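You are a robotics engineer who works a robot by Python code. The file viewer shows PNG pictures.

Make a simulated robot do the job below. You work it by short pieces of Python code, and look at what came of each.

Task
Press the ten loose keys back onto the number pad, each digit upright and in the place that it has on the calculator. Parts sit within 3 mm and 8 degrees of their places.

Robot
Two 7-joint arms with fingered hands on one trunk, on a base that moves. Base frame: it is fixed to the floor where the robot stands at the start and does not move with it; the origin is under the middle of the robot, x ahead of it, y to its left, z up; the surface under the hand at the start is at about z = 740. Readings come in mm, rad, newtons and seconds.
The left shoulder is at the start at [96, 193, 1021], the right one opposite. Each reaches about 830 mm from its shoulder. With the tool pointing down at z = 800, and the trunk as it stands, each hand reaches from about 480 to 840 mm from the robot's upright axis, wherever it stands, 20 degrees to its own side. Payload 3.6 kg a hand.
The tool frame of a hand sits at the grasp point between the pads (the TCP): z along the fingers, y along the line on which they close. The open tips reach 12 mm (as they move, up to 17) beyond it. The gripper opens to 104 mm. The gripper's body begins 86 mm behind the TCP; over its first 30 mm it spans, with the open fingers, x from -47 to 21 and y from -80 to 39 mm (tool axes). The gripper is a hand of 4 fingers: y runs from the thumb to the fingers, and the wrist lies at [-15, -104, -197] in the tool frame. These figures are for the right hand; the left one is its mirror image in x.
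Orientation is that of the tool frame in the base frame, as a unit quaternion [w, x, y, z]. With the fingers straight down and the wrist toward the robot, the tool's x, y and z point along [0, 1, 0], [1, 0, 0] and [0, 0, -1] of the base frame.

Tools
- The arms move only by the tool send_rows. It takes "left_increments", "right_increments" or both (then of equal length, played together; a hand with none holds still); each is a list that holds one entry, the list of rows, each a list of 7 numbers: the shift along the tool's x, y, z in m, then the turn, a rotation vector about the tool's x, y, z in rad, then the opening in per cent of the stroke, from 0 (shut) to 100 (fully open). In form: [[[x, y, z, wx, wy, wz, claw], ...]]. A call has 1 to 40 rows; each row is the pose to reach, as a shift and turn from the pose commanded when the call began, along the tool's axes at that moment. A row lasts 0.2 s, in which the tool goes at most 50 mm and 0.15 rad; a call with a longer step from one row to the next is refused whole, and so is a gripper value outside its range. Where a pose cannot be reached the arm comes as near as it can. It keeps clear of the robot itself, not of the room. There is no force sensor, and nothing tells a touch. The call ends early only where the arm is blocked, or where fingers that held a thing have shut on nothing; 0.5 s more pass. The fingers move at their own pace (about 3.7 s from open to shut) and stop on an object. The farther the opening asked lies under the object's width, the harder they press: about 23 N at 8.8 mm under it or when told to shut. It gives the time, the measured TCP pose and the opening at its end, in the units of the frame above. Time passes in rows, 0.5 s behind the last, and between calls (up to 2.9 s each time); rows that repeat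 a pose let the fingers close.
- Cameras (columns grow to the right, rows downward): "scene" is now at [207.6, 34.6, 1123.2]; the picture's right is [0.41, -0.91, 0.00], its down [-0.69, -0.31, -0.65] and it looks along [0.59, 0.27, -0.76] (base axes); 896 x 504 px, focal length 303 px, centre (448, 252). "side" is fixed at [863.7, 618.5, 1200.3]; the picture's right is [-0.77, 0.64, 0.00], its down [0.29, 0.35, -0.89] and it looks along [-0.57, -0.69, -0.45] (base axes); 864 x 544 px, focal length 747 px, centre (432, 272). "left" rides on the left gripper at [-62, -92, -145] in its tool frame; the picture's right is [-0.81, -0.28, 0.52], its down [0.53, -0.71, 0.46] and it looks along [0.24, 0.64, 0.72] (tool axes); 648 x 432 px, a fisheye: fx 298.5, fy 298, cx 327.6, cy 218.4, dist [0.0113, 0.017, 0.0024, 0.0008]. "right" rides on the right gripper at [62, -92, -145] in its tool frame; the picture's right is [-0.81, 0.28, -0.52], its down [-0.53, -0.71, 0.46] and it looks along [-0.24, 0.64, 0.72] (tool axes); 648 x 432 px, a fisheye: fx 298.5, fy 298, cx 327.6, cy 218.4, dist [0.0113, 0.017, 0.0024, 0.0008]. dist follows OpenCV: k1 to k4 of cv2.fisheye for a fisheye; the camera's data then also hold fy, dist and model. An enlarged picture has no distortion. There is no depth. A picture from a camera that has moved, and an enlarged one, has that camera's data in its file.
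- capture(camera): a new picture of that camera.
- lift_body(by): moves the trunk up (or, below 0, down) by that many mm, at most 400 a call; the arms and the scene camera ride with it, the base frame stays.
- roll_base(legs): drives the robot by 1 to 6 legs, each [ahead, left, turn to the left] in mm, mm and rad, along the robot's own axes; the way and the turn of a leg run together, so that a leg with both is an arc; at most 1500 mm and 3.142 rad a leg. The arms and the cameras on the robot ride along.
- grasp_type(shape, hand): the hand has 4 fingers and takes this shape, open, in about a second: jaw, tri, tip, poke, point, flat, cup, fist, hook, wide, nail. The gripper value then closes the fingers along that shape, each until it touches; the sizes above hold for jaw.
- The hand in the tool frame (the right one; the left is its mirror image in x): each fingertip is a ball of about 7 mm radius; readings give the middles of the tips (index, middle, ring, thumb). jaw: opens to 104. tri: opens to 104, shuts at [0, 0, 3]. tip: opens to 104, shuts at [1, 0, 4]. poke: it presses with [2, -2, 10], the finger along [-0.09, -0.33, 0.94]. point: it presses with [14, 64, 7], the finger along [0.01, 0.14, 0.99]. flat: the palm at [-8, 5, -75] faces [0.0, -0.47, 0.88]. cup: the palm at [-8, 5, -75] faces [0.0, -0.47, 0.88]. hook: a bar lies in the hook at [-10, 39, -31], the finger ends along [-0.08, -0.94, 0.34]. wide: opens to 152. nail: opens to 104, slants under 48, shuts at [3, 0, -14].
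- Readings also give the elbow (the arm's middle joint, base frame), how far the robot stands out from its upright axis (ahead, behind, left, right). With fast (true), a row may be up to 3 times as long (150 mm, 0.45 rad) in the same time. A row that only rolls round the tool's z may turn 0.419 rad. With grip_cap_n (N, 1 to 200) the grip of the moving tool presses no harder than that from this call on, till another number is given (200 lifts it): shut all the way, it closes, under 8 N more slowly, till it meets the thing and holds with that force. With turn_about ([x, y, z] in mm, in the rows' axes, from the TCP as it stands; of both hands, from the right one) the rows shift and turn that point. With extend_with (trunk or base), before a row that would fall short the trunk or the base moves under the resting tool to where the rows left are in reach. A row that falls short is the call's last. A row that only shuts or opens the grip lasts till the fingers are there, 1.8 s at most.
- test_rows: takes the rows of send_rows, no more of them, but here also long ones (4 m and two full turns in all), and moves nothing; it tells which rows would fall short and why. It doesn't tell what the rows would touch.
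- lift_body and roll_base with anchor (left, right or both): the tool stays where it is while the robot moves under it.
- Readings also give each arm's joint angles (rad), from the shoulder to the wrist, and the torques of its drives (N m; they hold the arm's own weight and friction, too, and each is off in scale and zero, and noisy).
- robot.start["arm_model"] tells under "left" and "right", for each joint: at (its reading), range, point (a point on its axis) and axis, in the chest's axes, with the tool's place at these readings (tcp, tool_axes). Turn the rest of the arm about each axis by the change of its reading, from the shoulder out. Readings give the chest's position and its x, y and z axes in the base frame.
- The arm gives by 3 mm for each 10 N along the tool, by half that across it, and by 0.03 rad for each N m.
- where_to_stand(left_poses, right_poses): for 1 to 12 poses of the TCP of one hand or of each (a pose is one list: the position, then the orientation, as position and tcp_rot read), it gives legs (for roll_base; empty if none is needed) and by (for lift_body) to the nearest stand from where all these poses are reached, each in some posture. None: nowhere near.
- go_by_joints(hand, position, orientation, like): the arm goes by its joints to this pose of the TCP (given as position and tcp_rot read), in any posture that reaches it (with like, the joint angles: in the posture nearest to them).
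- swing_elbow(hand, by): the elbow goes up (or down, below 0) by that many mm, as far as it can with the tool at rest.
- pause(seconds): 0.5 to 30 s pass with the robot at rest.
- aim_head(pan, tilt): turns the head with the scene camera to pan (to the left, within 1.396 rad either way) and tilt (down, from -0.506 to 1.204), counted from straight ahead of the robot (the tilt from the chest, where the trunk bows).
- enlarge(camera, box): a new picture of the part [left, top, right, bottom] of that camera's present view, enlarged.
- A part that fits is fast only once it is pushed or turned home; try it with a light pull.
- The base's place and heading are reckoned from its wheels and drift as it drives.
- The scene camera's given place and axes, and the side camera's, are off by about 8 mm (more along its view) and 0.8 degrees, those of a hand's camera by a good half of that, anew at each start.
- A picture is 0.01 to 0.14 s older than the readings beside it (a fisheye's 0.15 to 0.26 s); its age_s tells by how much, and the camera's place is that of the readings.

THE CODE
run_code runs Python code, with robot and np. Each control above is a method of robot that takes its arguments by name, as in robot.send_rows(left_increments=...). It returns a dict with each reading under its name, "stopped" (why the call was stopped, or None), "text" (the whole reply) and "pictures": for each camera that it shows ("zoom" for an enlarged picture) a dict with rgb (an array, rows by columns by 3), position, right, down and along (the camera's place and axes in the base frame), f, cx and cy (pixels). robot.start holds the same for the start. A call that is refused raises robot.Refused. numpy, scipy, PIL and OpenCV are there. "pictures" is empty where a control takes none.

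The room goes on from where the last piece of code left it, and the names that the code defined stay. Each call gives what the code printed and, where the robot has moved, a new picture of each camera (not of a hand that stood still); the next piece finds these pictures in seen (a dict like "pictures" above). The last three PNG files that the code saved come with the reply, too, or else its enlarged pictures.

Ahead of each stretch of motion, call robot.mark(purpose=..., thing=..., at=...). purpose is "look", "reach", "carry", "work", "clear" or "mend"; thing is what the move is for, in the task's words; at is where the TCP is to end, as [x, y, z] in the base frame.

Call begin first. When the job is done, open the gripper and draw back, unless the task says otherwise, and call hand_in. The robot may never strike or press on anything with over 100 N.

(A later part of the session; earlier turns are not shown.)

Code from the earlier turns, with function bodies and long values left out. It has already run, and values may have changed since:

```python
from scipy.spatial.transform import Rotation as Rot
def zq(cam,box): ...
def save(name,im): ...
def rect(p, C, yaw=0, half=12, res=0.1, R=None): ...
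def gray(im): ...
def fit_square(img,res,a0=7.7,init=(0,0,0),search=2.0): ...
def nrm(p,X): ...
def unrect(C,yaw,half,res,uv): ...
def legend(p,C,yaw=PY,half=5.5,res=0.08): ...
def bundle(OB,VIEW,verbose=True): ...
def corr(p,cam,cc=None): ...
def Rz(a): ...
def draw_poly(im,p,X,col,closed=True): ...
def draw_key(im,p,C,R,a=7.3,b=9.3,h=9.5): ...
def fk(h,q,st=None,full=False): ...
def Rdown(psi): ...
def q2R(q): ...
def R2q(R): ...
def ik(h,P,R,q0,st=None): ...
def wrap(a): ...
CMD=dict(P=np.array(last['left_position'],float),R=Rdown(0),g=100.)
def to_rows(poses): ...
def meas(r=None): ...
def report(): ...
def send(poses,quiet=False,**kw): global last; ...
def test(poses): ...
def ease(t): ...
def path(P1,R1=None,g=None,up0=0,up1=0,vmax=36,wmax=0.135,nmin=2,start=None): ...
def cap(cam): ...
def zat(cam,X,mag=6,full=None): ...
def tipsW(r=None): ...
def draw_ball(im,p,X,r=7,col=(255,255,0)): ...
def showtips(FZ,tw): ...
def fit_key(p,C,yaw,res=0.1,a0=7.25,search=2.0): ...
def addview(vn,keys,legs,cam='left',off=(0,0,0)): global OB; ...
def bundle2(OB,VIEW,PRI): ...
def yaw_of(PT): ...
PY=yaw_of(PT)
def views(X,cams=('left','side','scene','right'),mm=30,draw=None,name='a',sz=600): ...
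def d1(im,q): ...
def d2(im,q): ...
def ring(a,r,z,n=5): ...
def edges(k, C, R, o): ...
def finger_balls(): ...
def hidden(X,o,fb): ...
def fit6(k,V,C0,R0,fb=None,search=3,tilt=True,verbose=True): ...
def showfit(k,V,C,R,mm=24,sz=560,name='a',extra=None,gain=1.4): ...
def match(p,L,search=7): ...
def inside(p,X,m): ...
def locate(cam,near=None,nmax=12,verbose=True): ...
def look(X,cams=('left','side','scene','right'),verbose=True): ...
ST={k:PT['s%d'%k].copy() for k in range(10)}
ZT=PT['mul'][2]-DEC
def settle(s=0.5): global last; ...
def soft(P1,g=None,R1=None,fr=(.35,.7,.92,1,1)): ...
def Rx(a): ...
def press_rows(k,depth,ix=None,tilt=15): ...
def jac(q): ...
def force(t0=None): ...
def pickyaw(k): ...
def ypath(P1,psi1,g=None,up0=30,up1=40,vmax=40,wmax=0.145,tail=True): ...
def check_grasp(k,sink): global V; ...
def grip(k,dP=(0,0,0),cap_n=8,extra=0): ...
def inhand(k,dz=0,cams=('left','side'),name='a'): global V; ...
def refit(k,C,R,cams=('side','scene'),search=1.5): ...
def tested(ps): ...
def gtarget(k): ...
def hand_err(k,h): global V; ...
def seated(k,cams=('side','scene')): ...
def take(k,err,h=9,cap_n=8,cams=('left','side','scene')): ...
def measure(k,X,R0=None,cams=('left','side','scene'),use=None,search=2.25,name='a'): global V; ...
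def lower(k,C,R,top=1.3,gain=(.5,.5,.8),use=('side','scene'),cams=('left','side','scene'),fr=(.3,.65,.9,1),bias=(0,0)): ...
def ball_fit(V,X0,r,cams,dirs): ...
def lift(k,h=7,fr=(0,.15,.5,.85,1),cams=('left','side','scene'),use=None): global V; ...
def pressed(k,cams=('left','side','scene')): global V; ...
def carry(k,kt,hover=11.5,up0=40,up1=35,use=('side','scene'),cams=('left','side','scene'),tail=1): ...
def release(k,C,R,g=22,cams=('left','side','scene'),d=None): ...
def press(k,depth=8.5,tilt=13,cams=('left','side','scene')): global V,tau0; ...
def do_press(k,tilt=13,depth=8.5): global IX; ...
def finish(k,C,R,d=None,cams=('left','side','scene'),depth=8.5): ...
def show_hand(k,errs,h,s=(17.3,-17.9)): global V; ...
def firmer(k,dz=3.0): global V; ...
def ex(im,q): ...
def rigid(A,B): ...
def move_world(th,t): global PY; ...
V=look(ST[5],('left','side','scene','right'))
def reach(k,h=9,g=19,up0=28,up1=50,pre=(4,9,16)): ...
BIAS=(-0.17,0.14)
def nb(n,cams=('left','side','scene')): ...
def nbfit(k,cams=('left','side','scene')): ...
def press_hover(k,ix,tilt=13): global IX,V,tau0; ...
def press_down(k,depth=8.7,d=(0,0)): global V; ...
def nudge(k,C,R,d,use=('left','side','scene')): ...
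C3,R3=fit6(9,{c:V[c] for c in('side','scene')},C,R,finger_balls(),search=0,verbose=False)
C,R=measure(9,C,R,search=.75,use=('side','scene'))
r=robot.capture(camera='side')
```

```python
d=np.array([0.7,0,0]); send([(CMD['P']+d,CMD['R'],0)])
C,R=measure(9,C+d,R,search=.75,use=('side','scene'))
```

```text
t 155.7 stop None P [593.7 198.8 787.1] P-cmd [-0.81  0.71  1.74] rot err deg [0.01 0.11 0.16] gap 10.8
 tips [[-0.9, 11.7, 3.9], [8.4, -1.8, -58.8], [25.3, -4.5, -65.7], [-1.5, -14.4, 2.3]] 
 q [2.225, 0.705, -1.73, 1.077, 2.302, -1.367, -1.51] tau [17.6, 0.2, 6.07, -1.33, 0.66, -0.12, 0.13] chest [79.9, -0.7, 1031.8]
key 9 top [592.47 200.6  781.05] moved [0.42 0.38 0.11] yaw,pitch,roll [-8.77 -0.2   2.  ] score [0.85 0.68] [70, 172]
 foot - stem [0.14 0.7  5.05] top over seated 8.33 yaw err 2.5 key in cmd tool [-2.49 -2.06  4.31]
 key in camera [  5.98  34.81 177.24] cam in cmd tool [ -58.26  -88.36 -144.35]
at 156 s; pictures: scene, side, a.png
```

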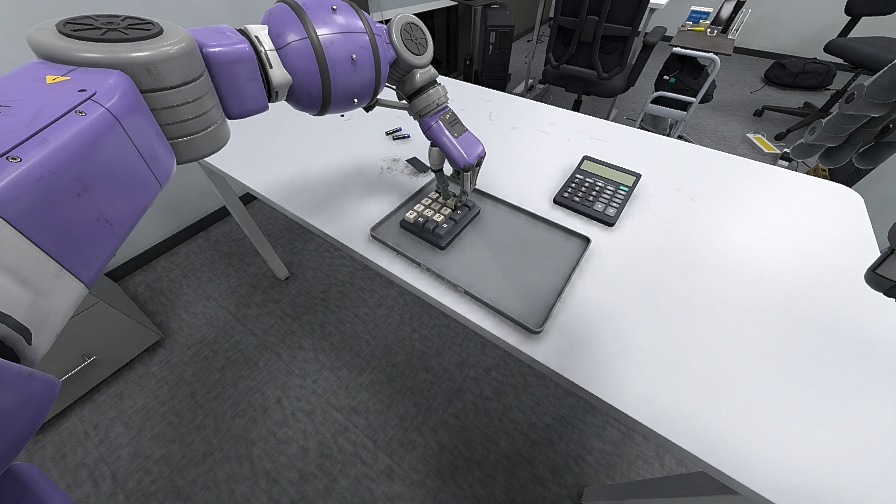

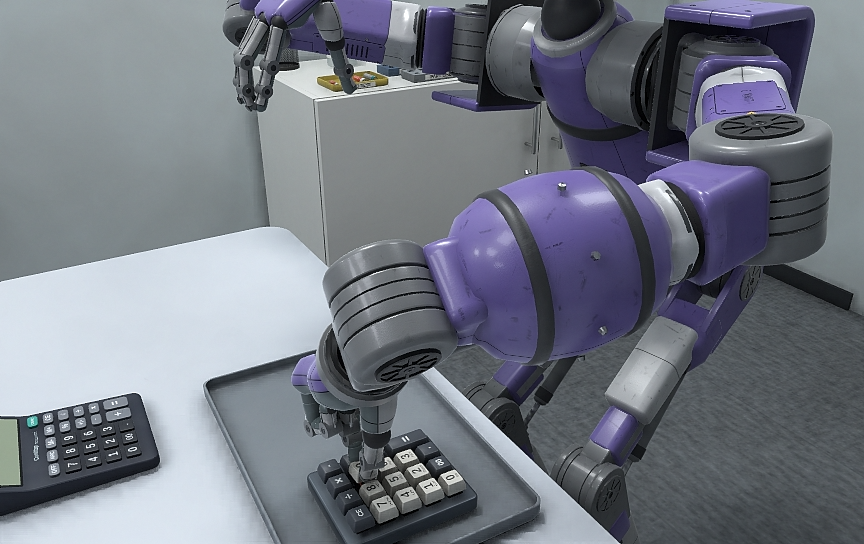

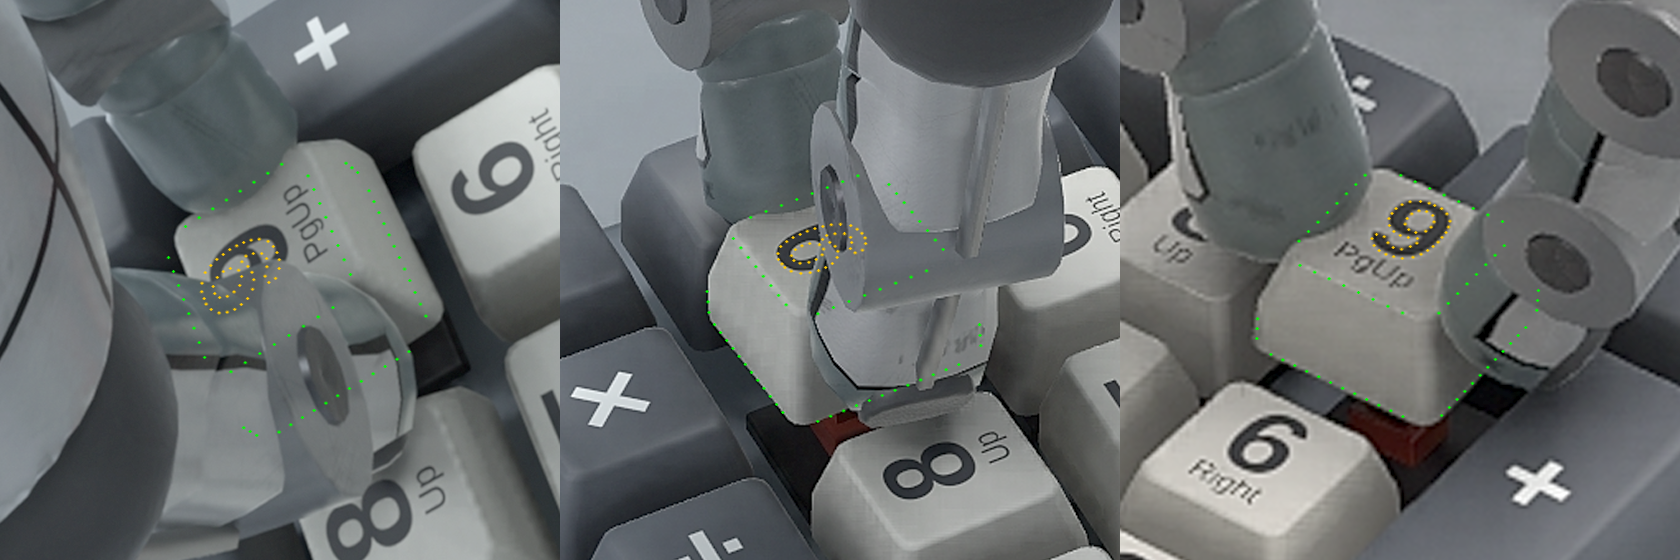

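```python
C,R=release(9,C,R,22); print(V['left']['position'][2]-ZT); nb('plus'); nbfit(8)
```

```text
t 157.2 stop None P [593.6 198.5 787.1] P-cmd [-0.91  0.41  1.74] rot err deg [0.01 0.11 0.16] gap 21.2
 tips [[0.2, 18.6, 4.1], [8.0, -3.7, -51.8], [25.4, -8.4, -55.8], [-1.3, -19.3, 3.4]] 
 q [2.225, 0.705, -1.73, 1.079, 2.302, -1.367, -1.508] tau [18.17, 0.53, 5.95, -0.98, 0.6, -0.06, 0.17] chest [79.9, -0.7, 1031.8]
key 9 top [592.26 200.38 773.8 ] moved [-0.16  0.16 -0.12] yaw,pitch,roll [-10.05  -0.77  -0.05] score [0.68 0.67 0.58] [138, 105, 219]
 foot - stem [-0.03  0.13 -2.21] top over seated 1.08 yaw err 1.2 key in cmd tool [-2.66 -1.8  11.56]
 key in camera [ 10.27  36.96 182.87] cam in cmd tool [ -57.63  -88.87 -144.36]
157.00389833972406
  plus left dz -0.01 0.91
  plus scene dz -0.05 0.95
neighbour 8 [-0.32  0.19 -0.04]
at 157 s; pictures: scene, left, side, a.png
```

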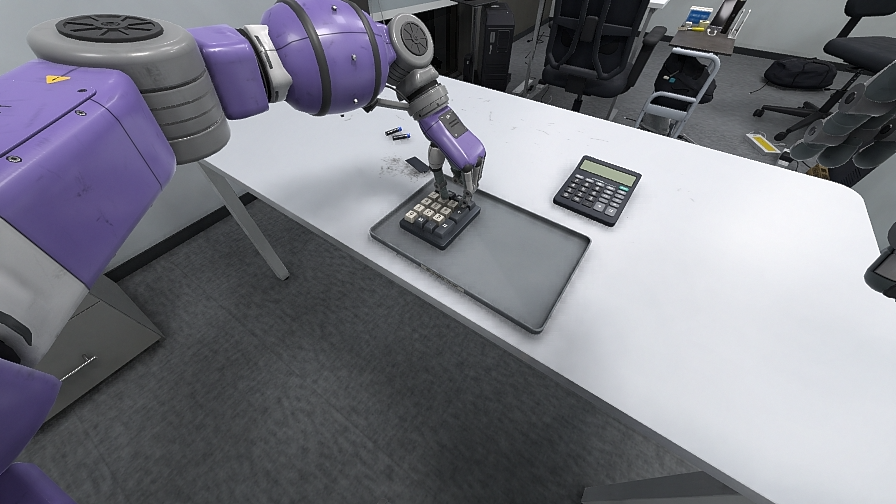

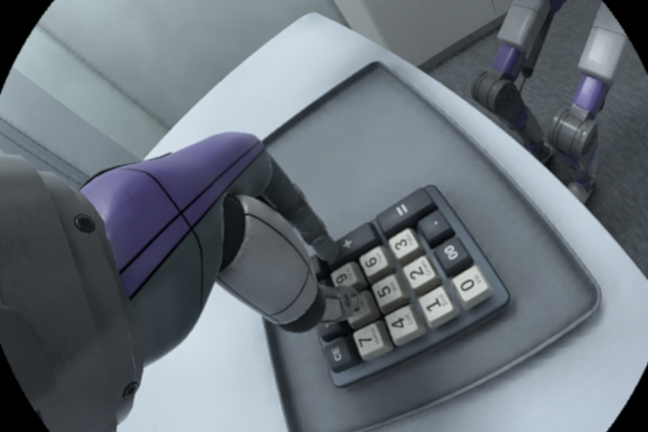

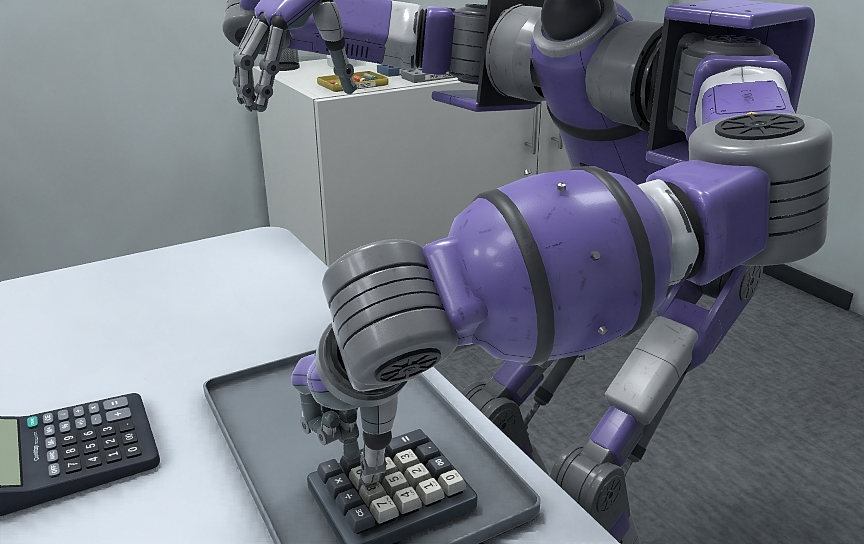

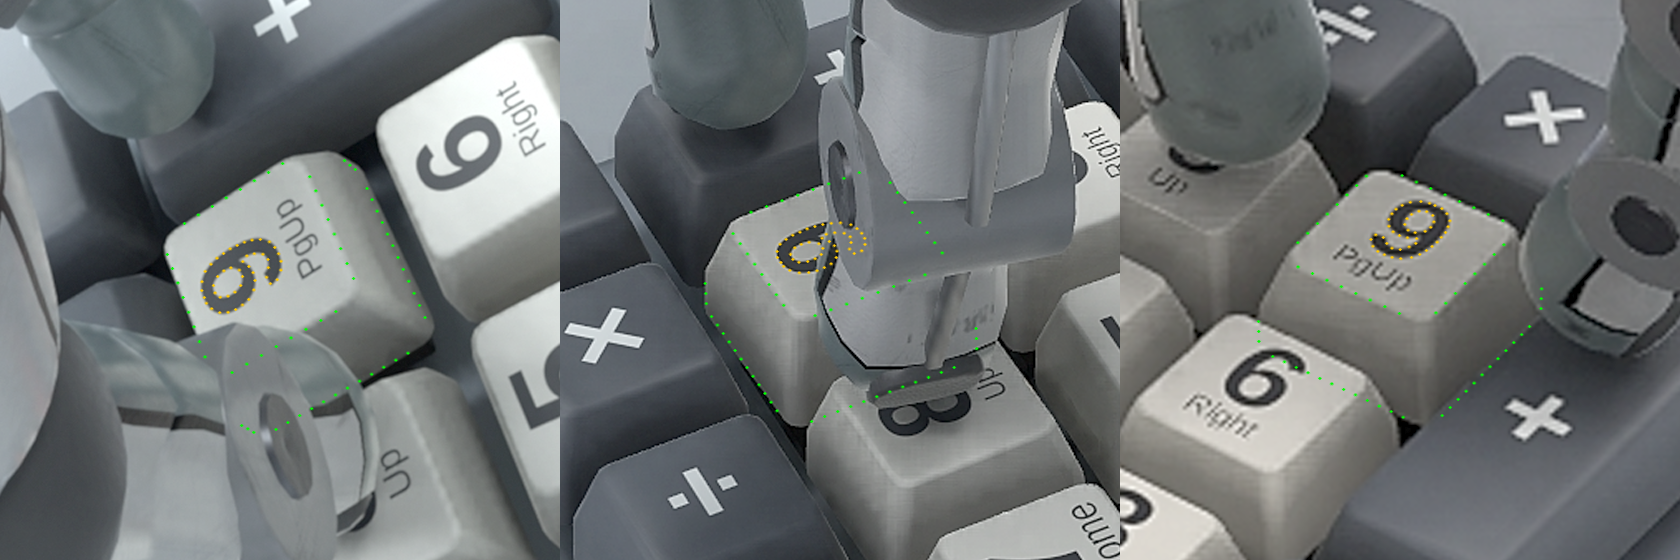

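```python
press_hover(9,[-0.3,18.0,4.3])
```

```text
t 158.5 stop None P [595.6 216.  790.3] P-cmd [-0.35 -0.41 -0.46] rot err deg [-0.09 -0.13  0.3 ] gap 21.9
 tips [[0.2, 18.6, 4.1], [8.7, -4.0, -47.2], [25.0, -6.9, -56.1], [-0.2, -20.4, 3.0]] 
 q [2.314, 0.7, -1.803, 1.182, 2.121, -1.344, -1.374] tau [18.18, 0.54, 6.0, -1.26, 0.31, -0.11, 0.19] chest [79.9, -0.7, 1031.8]
at 159 s; pictures: scene, left, side, a.png
```

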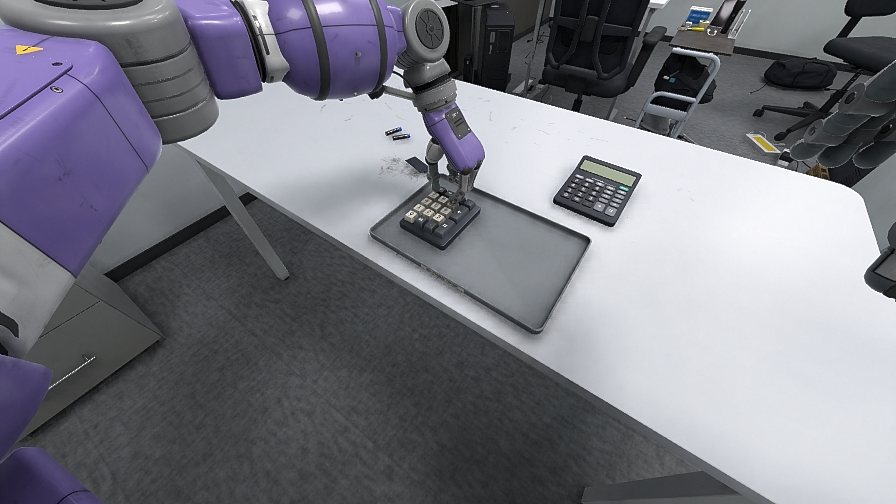

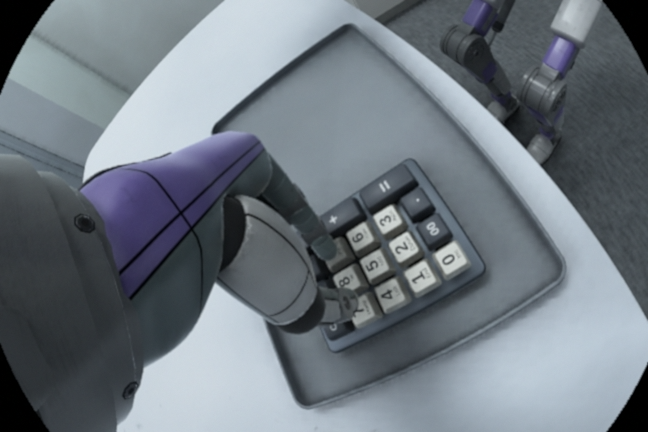

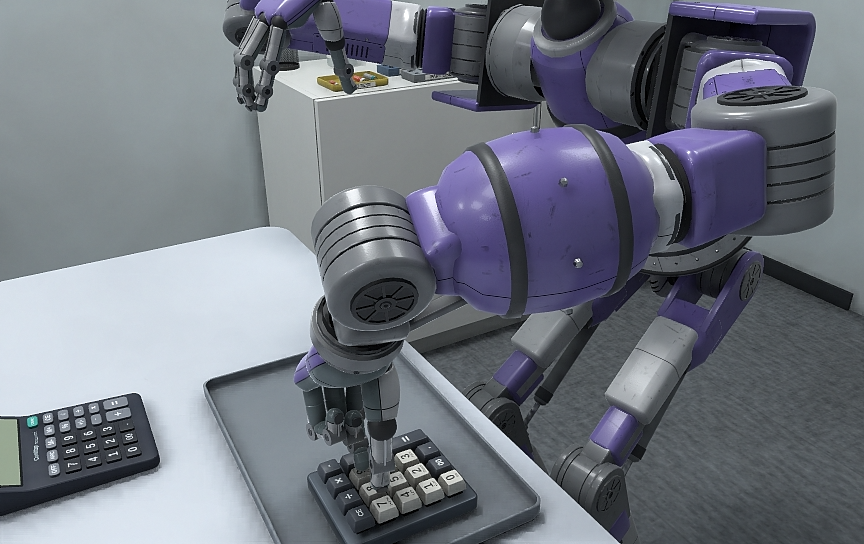

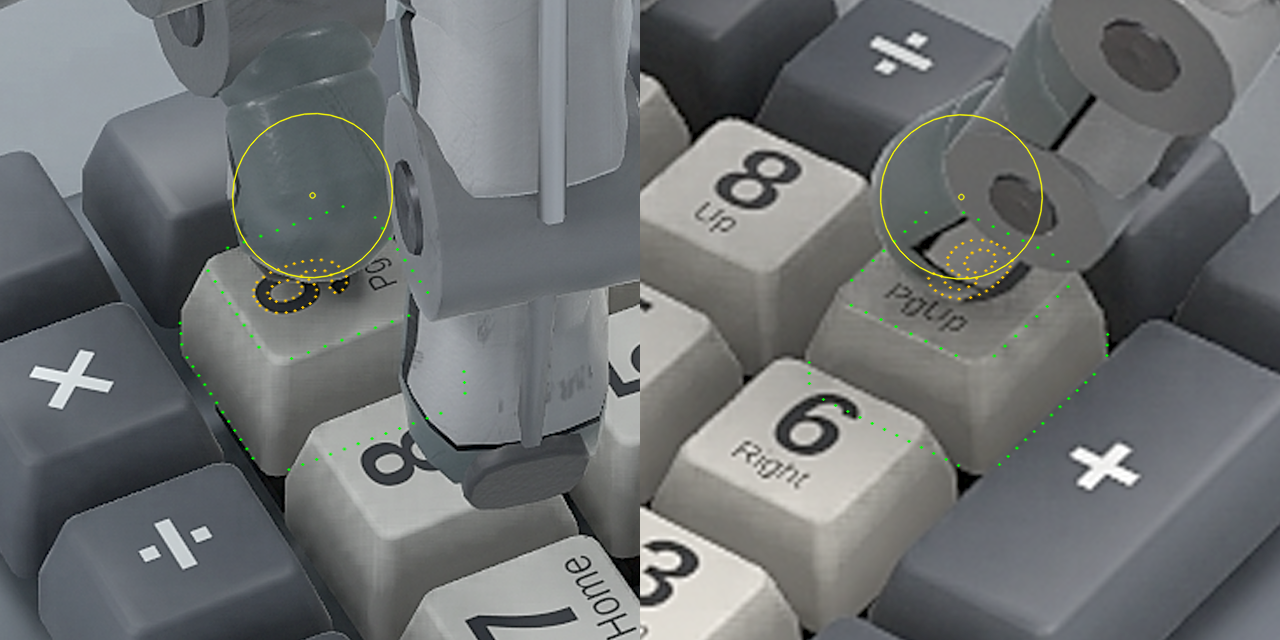

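```python
press_down(9,depth=8.7,d=(0,0))
```

```text
t 159.9 stop None P [596.9 214.8 785.5] P-cmd [ 0.95 -1.61  5.94] rot err deg [-0.45 -0.32  0.27] gap 24.1
 tips [[-0.5, 16.1, 3.0], [8.7, -4.0, -47.2], [25.0, -6.9, -56.1], [-0.2, -20.4, 3.0]] 
 q [2.297, 0.702, -1.794, 1.182, 2.119, -1.333, -1.381] tau [12.22, 0.78, 2.94, -1.8, -0.66, 0.06, -0.02] chest [79.5, -0.2, 1033.2]
force [  2.36   0.52 -12.38]
at 160 s; pictures: scene, left, side, a.png
```

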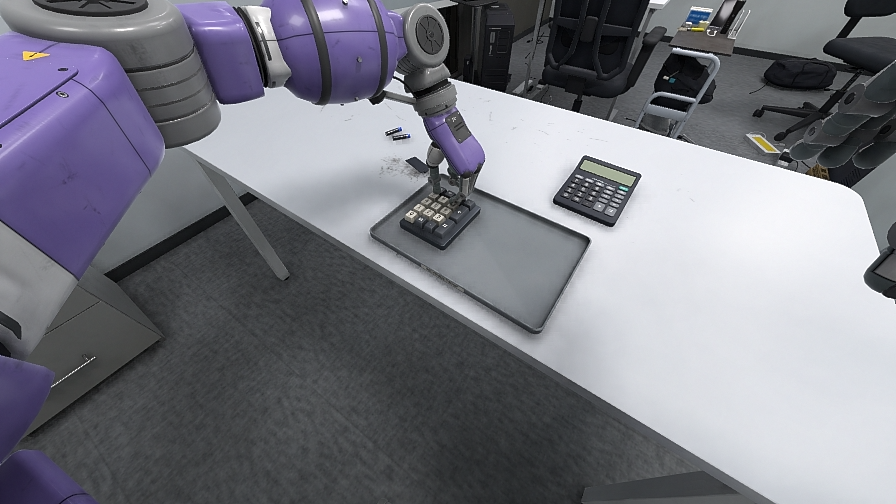

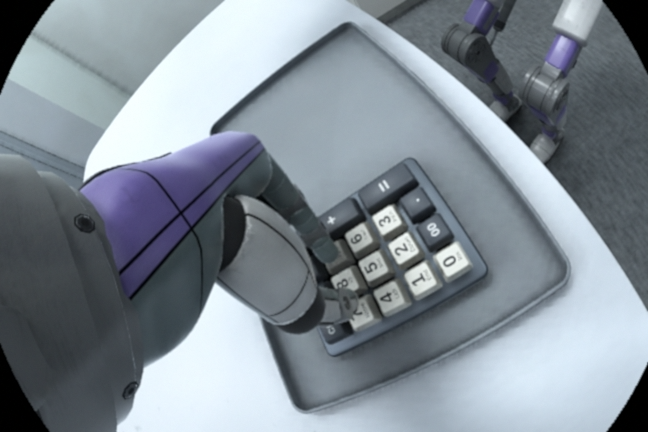

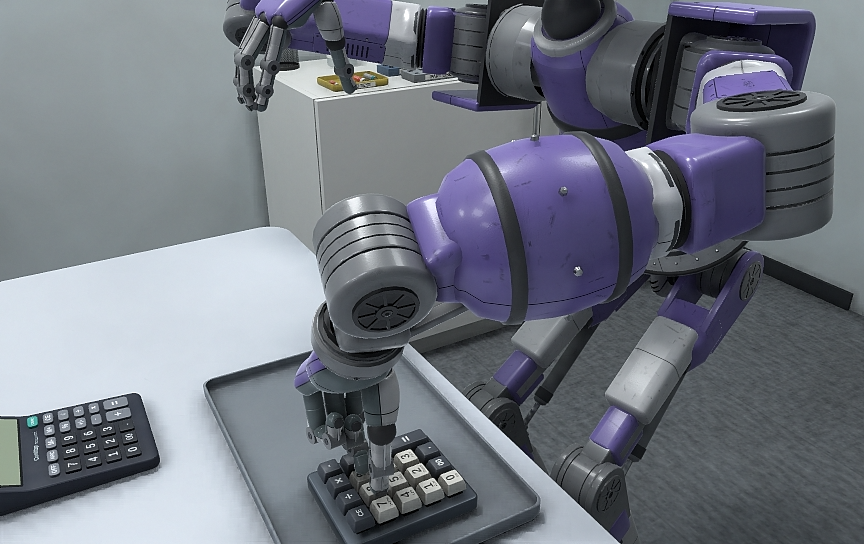

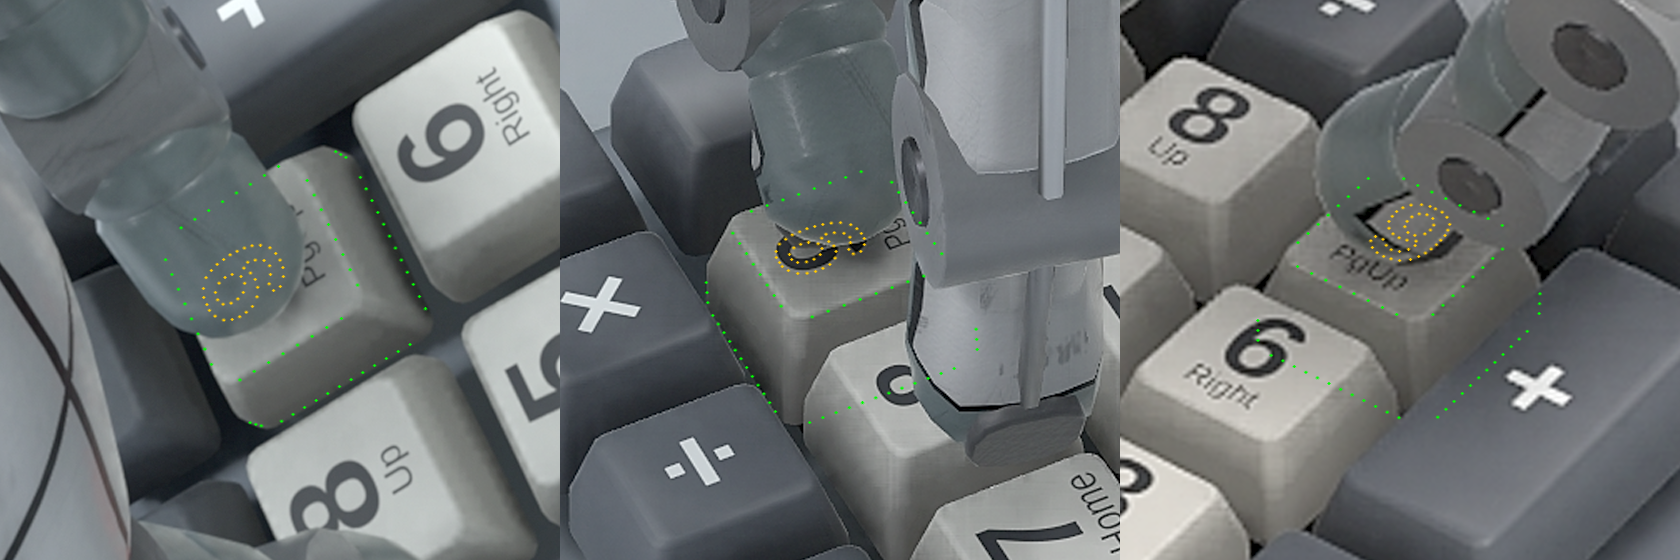

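```python
P0=CMD['P'].copy(); R0=CMD['R']; g0=CMD['g']
PE=np.array([545.,295.,925.])
ps=[(P0+[0,0,z],R0,g0) for z in (3,6,10,16)]
A=P0+[0,0,16]; B=A+[0,0,75]
n=10
for i in range(1,n+1):
    s=i/n; u=0.55*s+0.45*(3*s*s-2*s**3) if i<n else 1
    u=(3*s*s-2*s**3)*0.7+0.3*(1-(1-s)**2)
    P=(1-u)**2*A+2*u*(1-u)*B+u*u*PE
    ps.append((P,R0,g0 if i<2 else min(100,g0+(100-g0)*(i-1)/6)))
print([np.round(p[0]).tolist()+[round(p[2])] for p in ps])
tested(ps)
robot.mark(purpose='clear',thing='number pad',at=[float(v) for v in PE])
send(ps)
```

```text
[[596.0, 216.0, 783.0, 22], [596.0, 216.0, 786.0, 22], [596.0, 216.0, 790.0, 22], [596.0, 216.0, 796.0, 22], [596.0, 217.0, 807.0, 22], [594.0, 219.0, 822.0, 35], [591.0, 224.0, 839.0, 48], [586.0, 232.0, 857.0, 61], [579.0, 242.0, 875.0, 74], [571.0, 256.0, 891.0, 87], [562.0, 269.0, 905.0, 100], [553.0, 282.0, 916.0, 100], [547.0, 291.0, 923.0, 100], [545.0, 295.0, 925.0, 100]]
t 163.1 stop None P [545.1 294.3 926.3] P-cmd [ 0.1 -0.7  1.3] rot err deg [-0.2  -0.11  0.3 ] gap 98.8
 tips [[0.0, 59.6, 1.9], [8.4, -3.7, -46.5], [25.0, -6.9, -56.1], [-0.1, -59.2, 1.9]] 
 q [2.564, 0.923, -1.744, 1.299, 2.159, -1.644, -1.344] tau [15.0, -2.87, 5.99, -1.88, 0.4, -0.11, 0.11] chest [80.2, -0.6, 1032.7]
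at 163 s; pictures: scene, left, side
```

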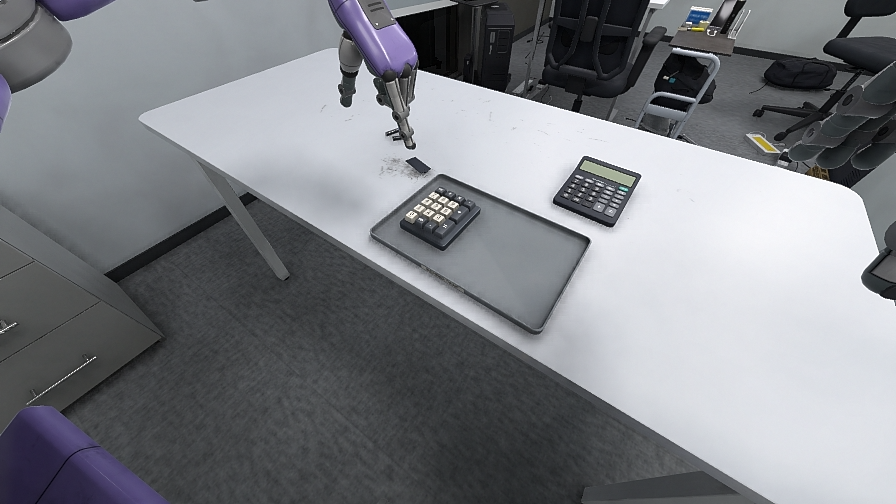

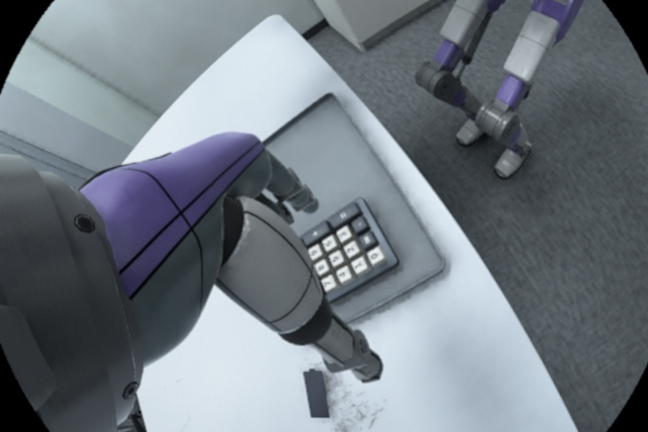

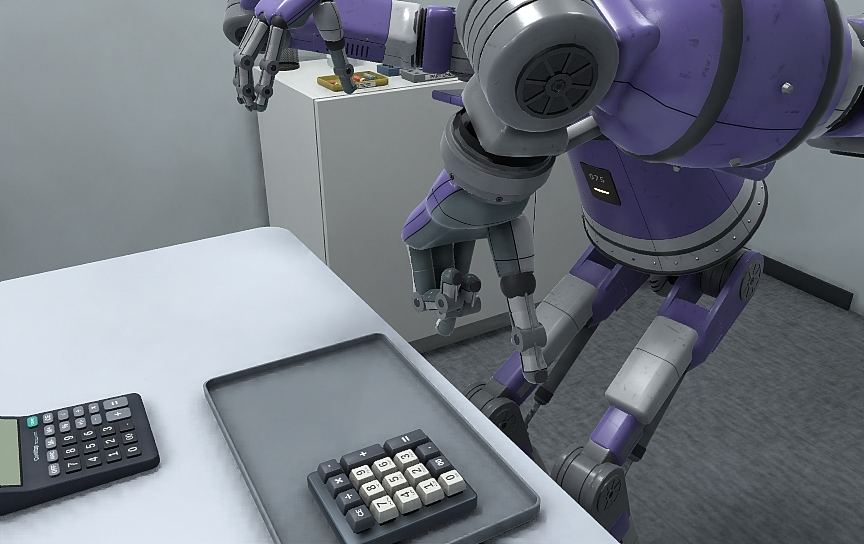

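```python
V=look(ST[5],('side','scene'),verbose=True)
for k in (7,8,9,4,5,6,1,2,3,0):
    X=np.array([*ST[k][:2],ZT]); W={c:corr(zat(c,X),c) for c in('side','scene')}
    Ck,Rk=fit6(k,W,X+[0,0,0.5],Rz(PY),finger_balls(),search=0.75,verbose=False)
    e=np.degrees(Rot.from_matrix(Rk).as_euler('ZYX'))-[np.degrees(PY),0,0]
    print(k,'off',np.round(Ck-X,2),'angles',np.round(e,1))
z1=robot.enlarge(camera='scene',box=[385,178,497,256])['pictures']['zoom']['rgb']
z2=robot.enlarge(camera='scene',box=[540,150,652,228])['pictures']['zoom']['rgb']
z3=robot.enlarge(camera='side',box=[295,420,495,544])['pictures']['zoom']['rgb']
save('a',np.hstack([z1,z2])); save('b',z3)
```

```text
side ['d5', 'd8', 'd6', 'd2', 'div', '00', 'plus', 'CE', 'mul', 'd0', 'dot', 'eq'] err mm med/max 0.02 0.05 [ 0.02  0.05 -0.04] [0. 0. 0.]
  scene ['d5', 'd8', 'd6', 'd2', 'div', '00', 'plus', 'CE', 'mul', 'd0', 'dot', 'eq', 'min'] err mm med/max 0.01 0.03 [-0.01  0.03 -0.05] [ 0.01 -0.    0.  ]
7 off [-0.23  0.27 -0.04] angles [ 0.2 -1.1 -0. ]
8 off [-0.3   0.12  0.  ] angles [ 0.7 -1.4  0.1]
9 off [-0.18  0.16  0.01] angles [-0.2 -0.7  0.4]
4 off [-0.36  0.24 -0.02] angles [-1.4 -1.4 -0. ]
5 off [-0.23  0.24 -0.02] angles [-1.2 -1.  -0.2]
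6 off [-0.33  0.24 -0.03] angles [ 0.7 -1.6 -0.4]
1 off [-0.35  0.22 -0.01] angles [-0.1 -0.6 -0.1]
2 off [-0.37  0.11  0.02] angles [ 0.8 -1.3  0.4]
3 off [-0.31  0.14  0.01] angles [-0.2 -0.7  0.4]
0 off [-0.52  0.11 -0.02] angles [-0.9 -0.8 -0.6]
at 163 s; pictures: a.png, b.png
```

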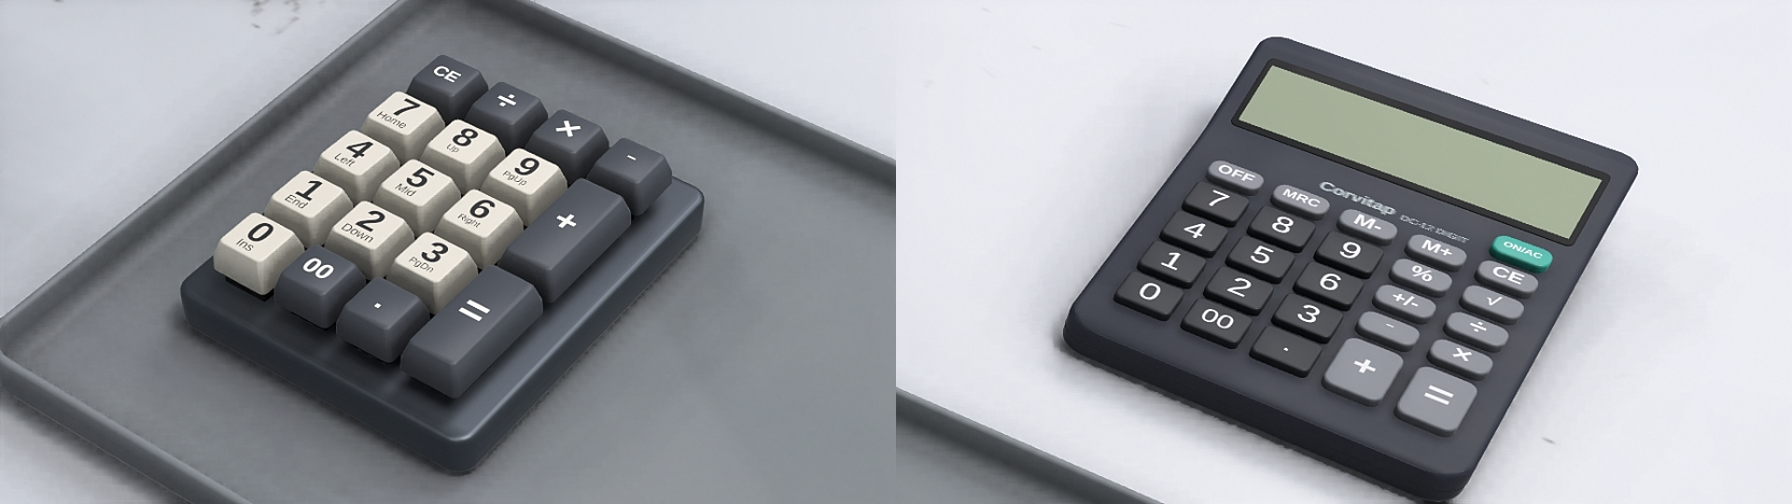

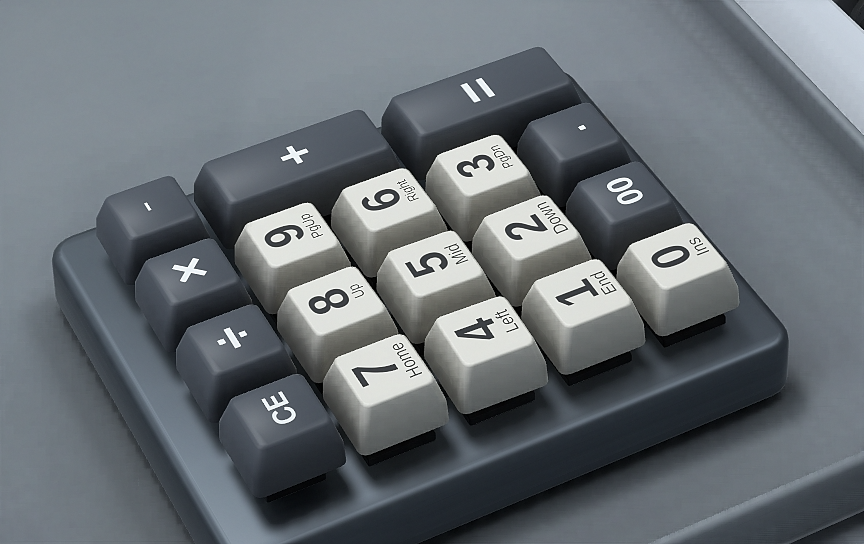

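Request:
hand_in()

```text
Handed in.
```

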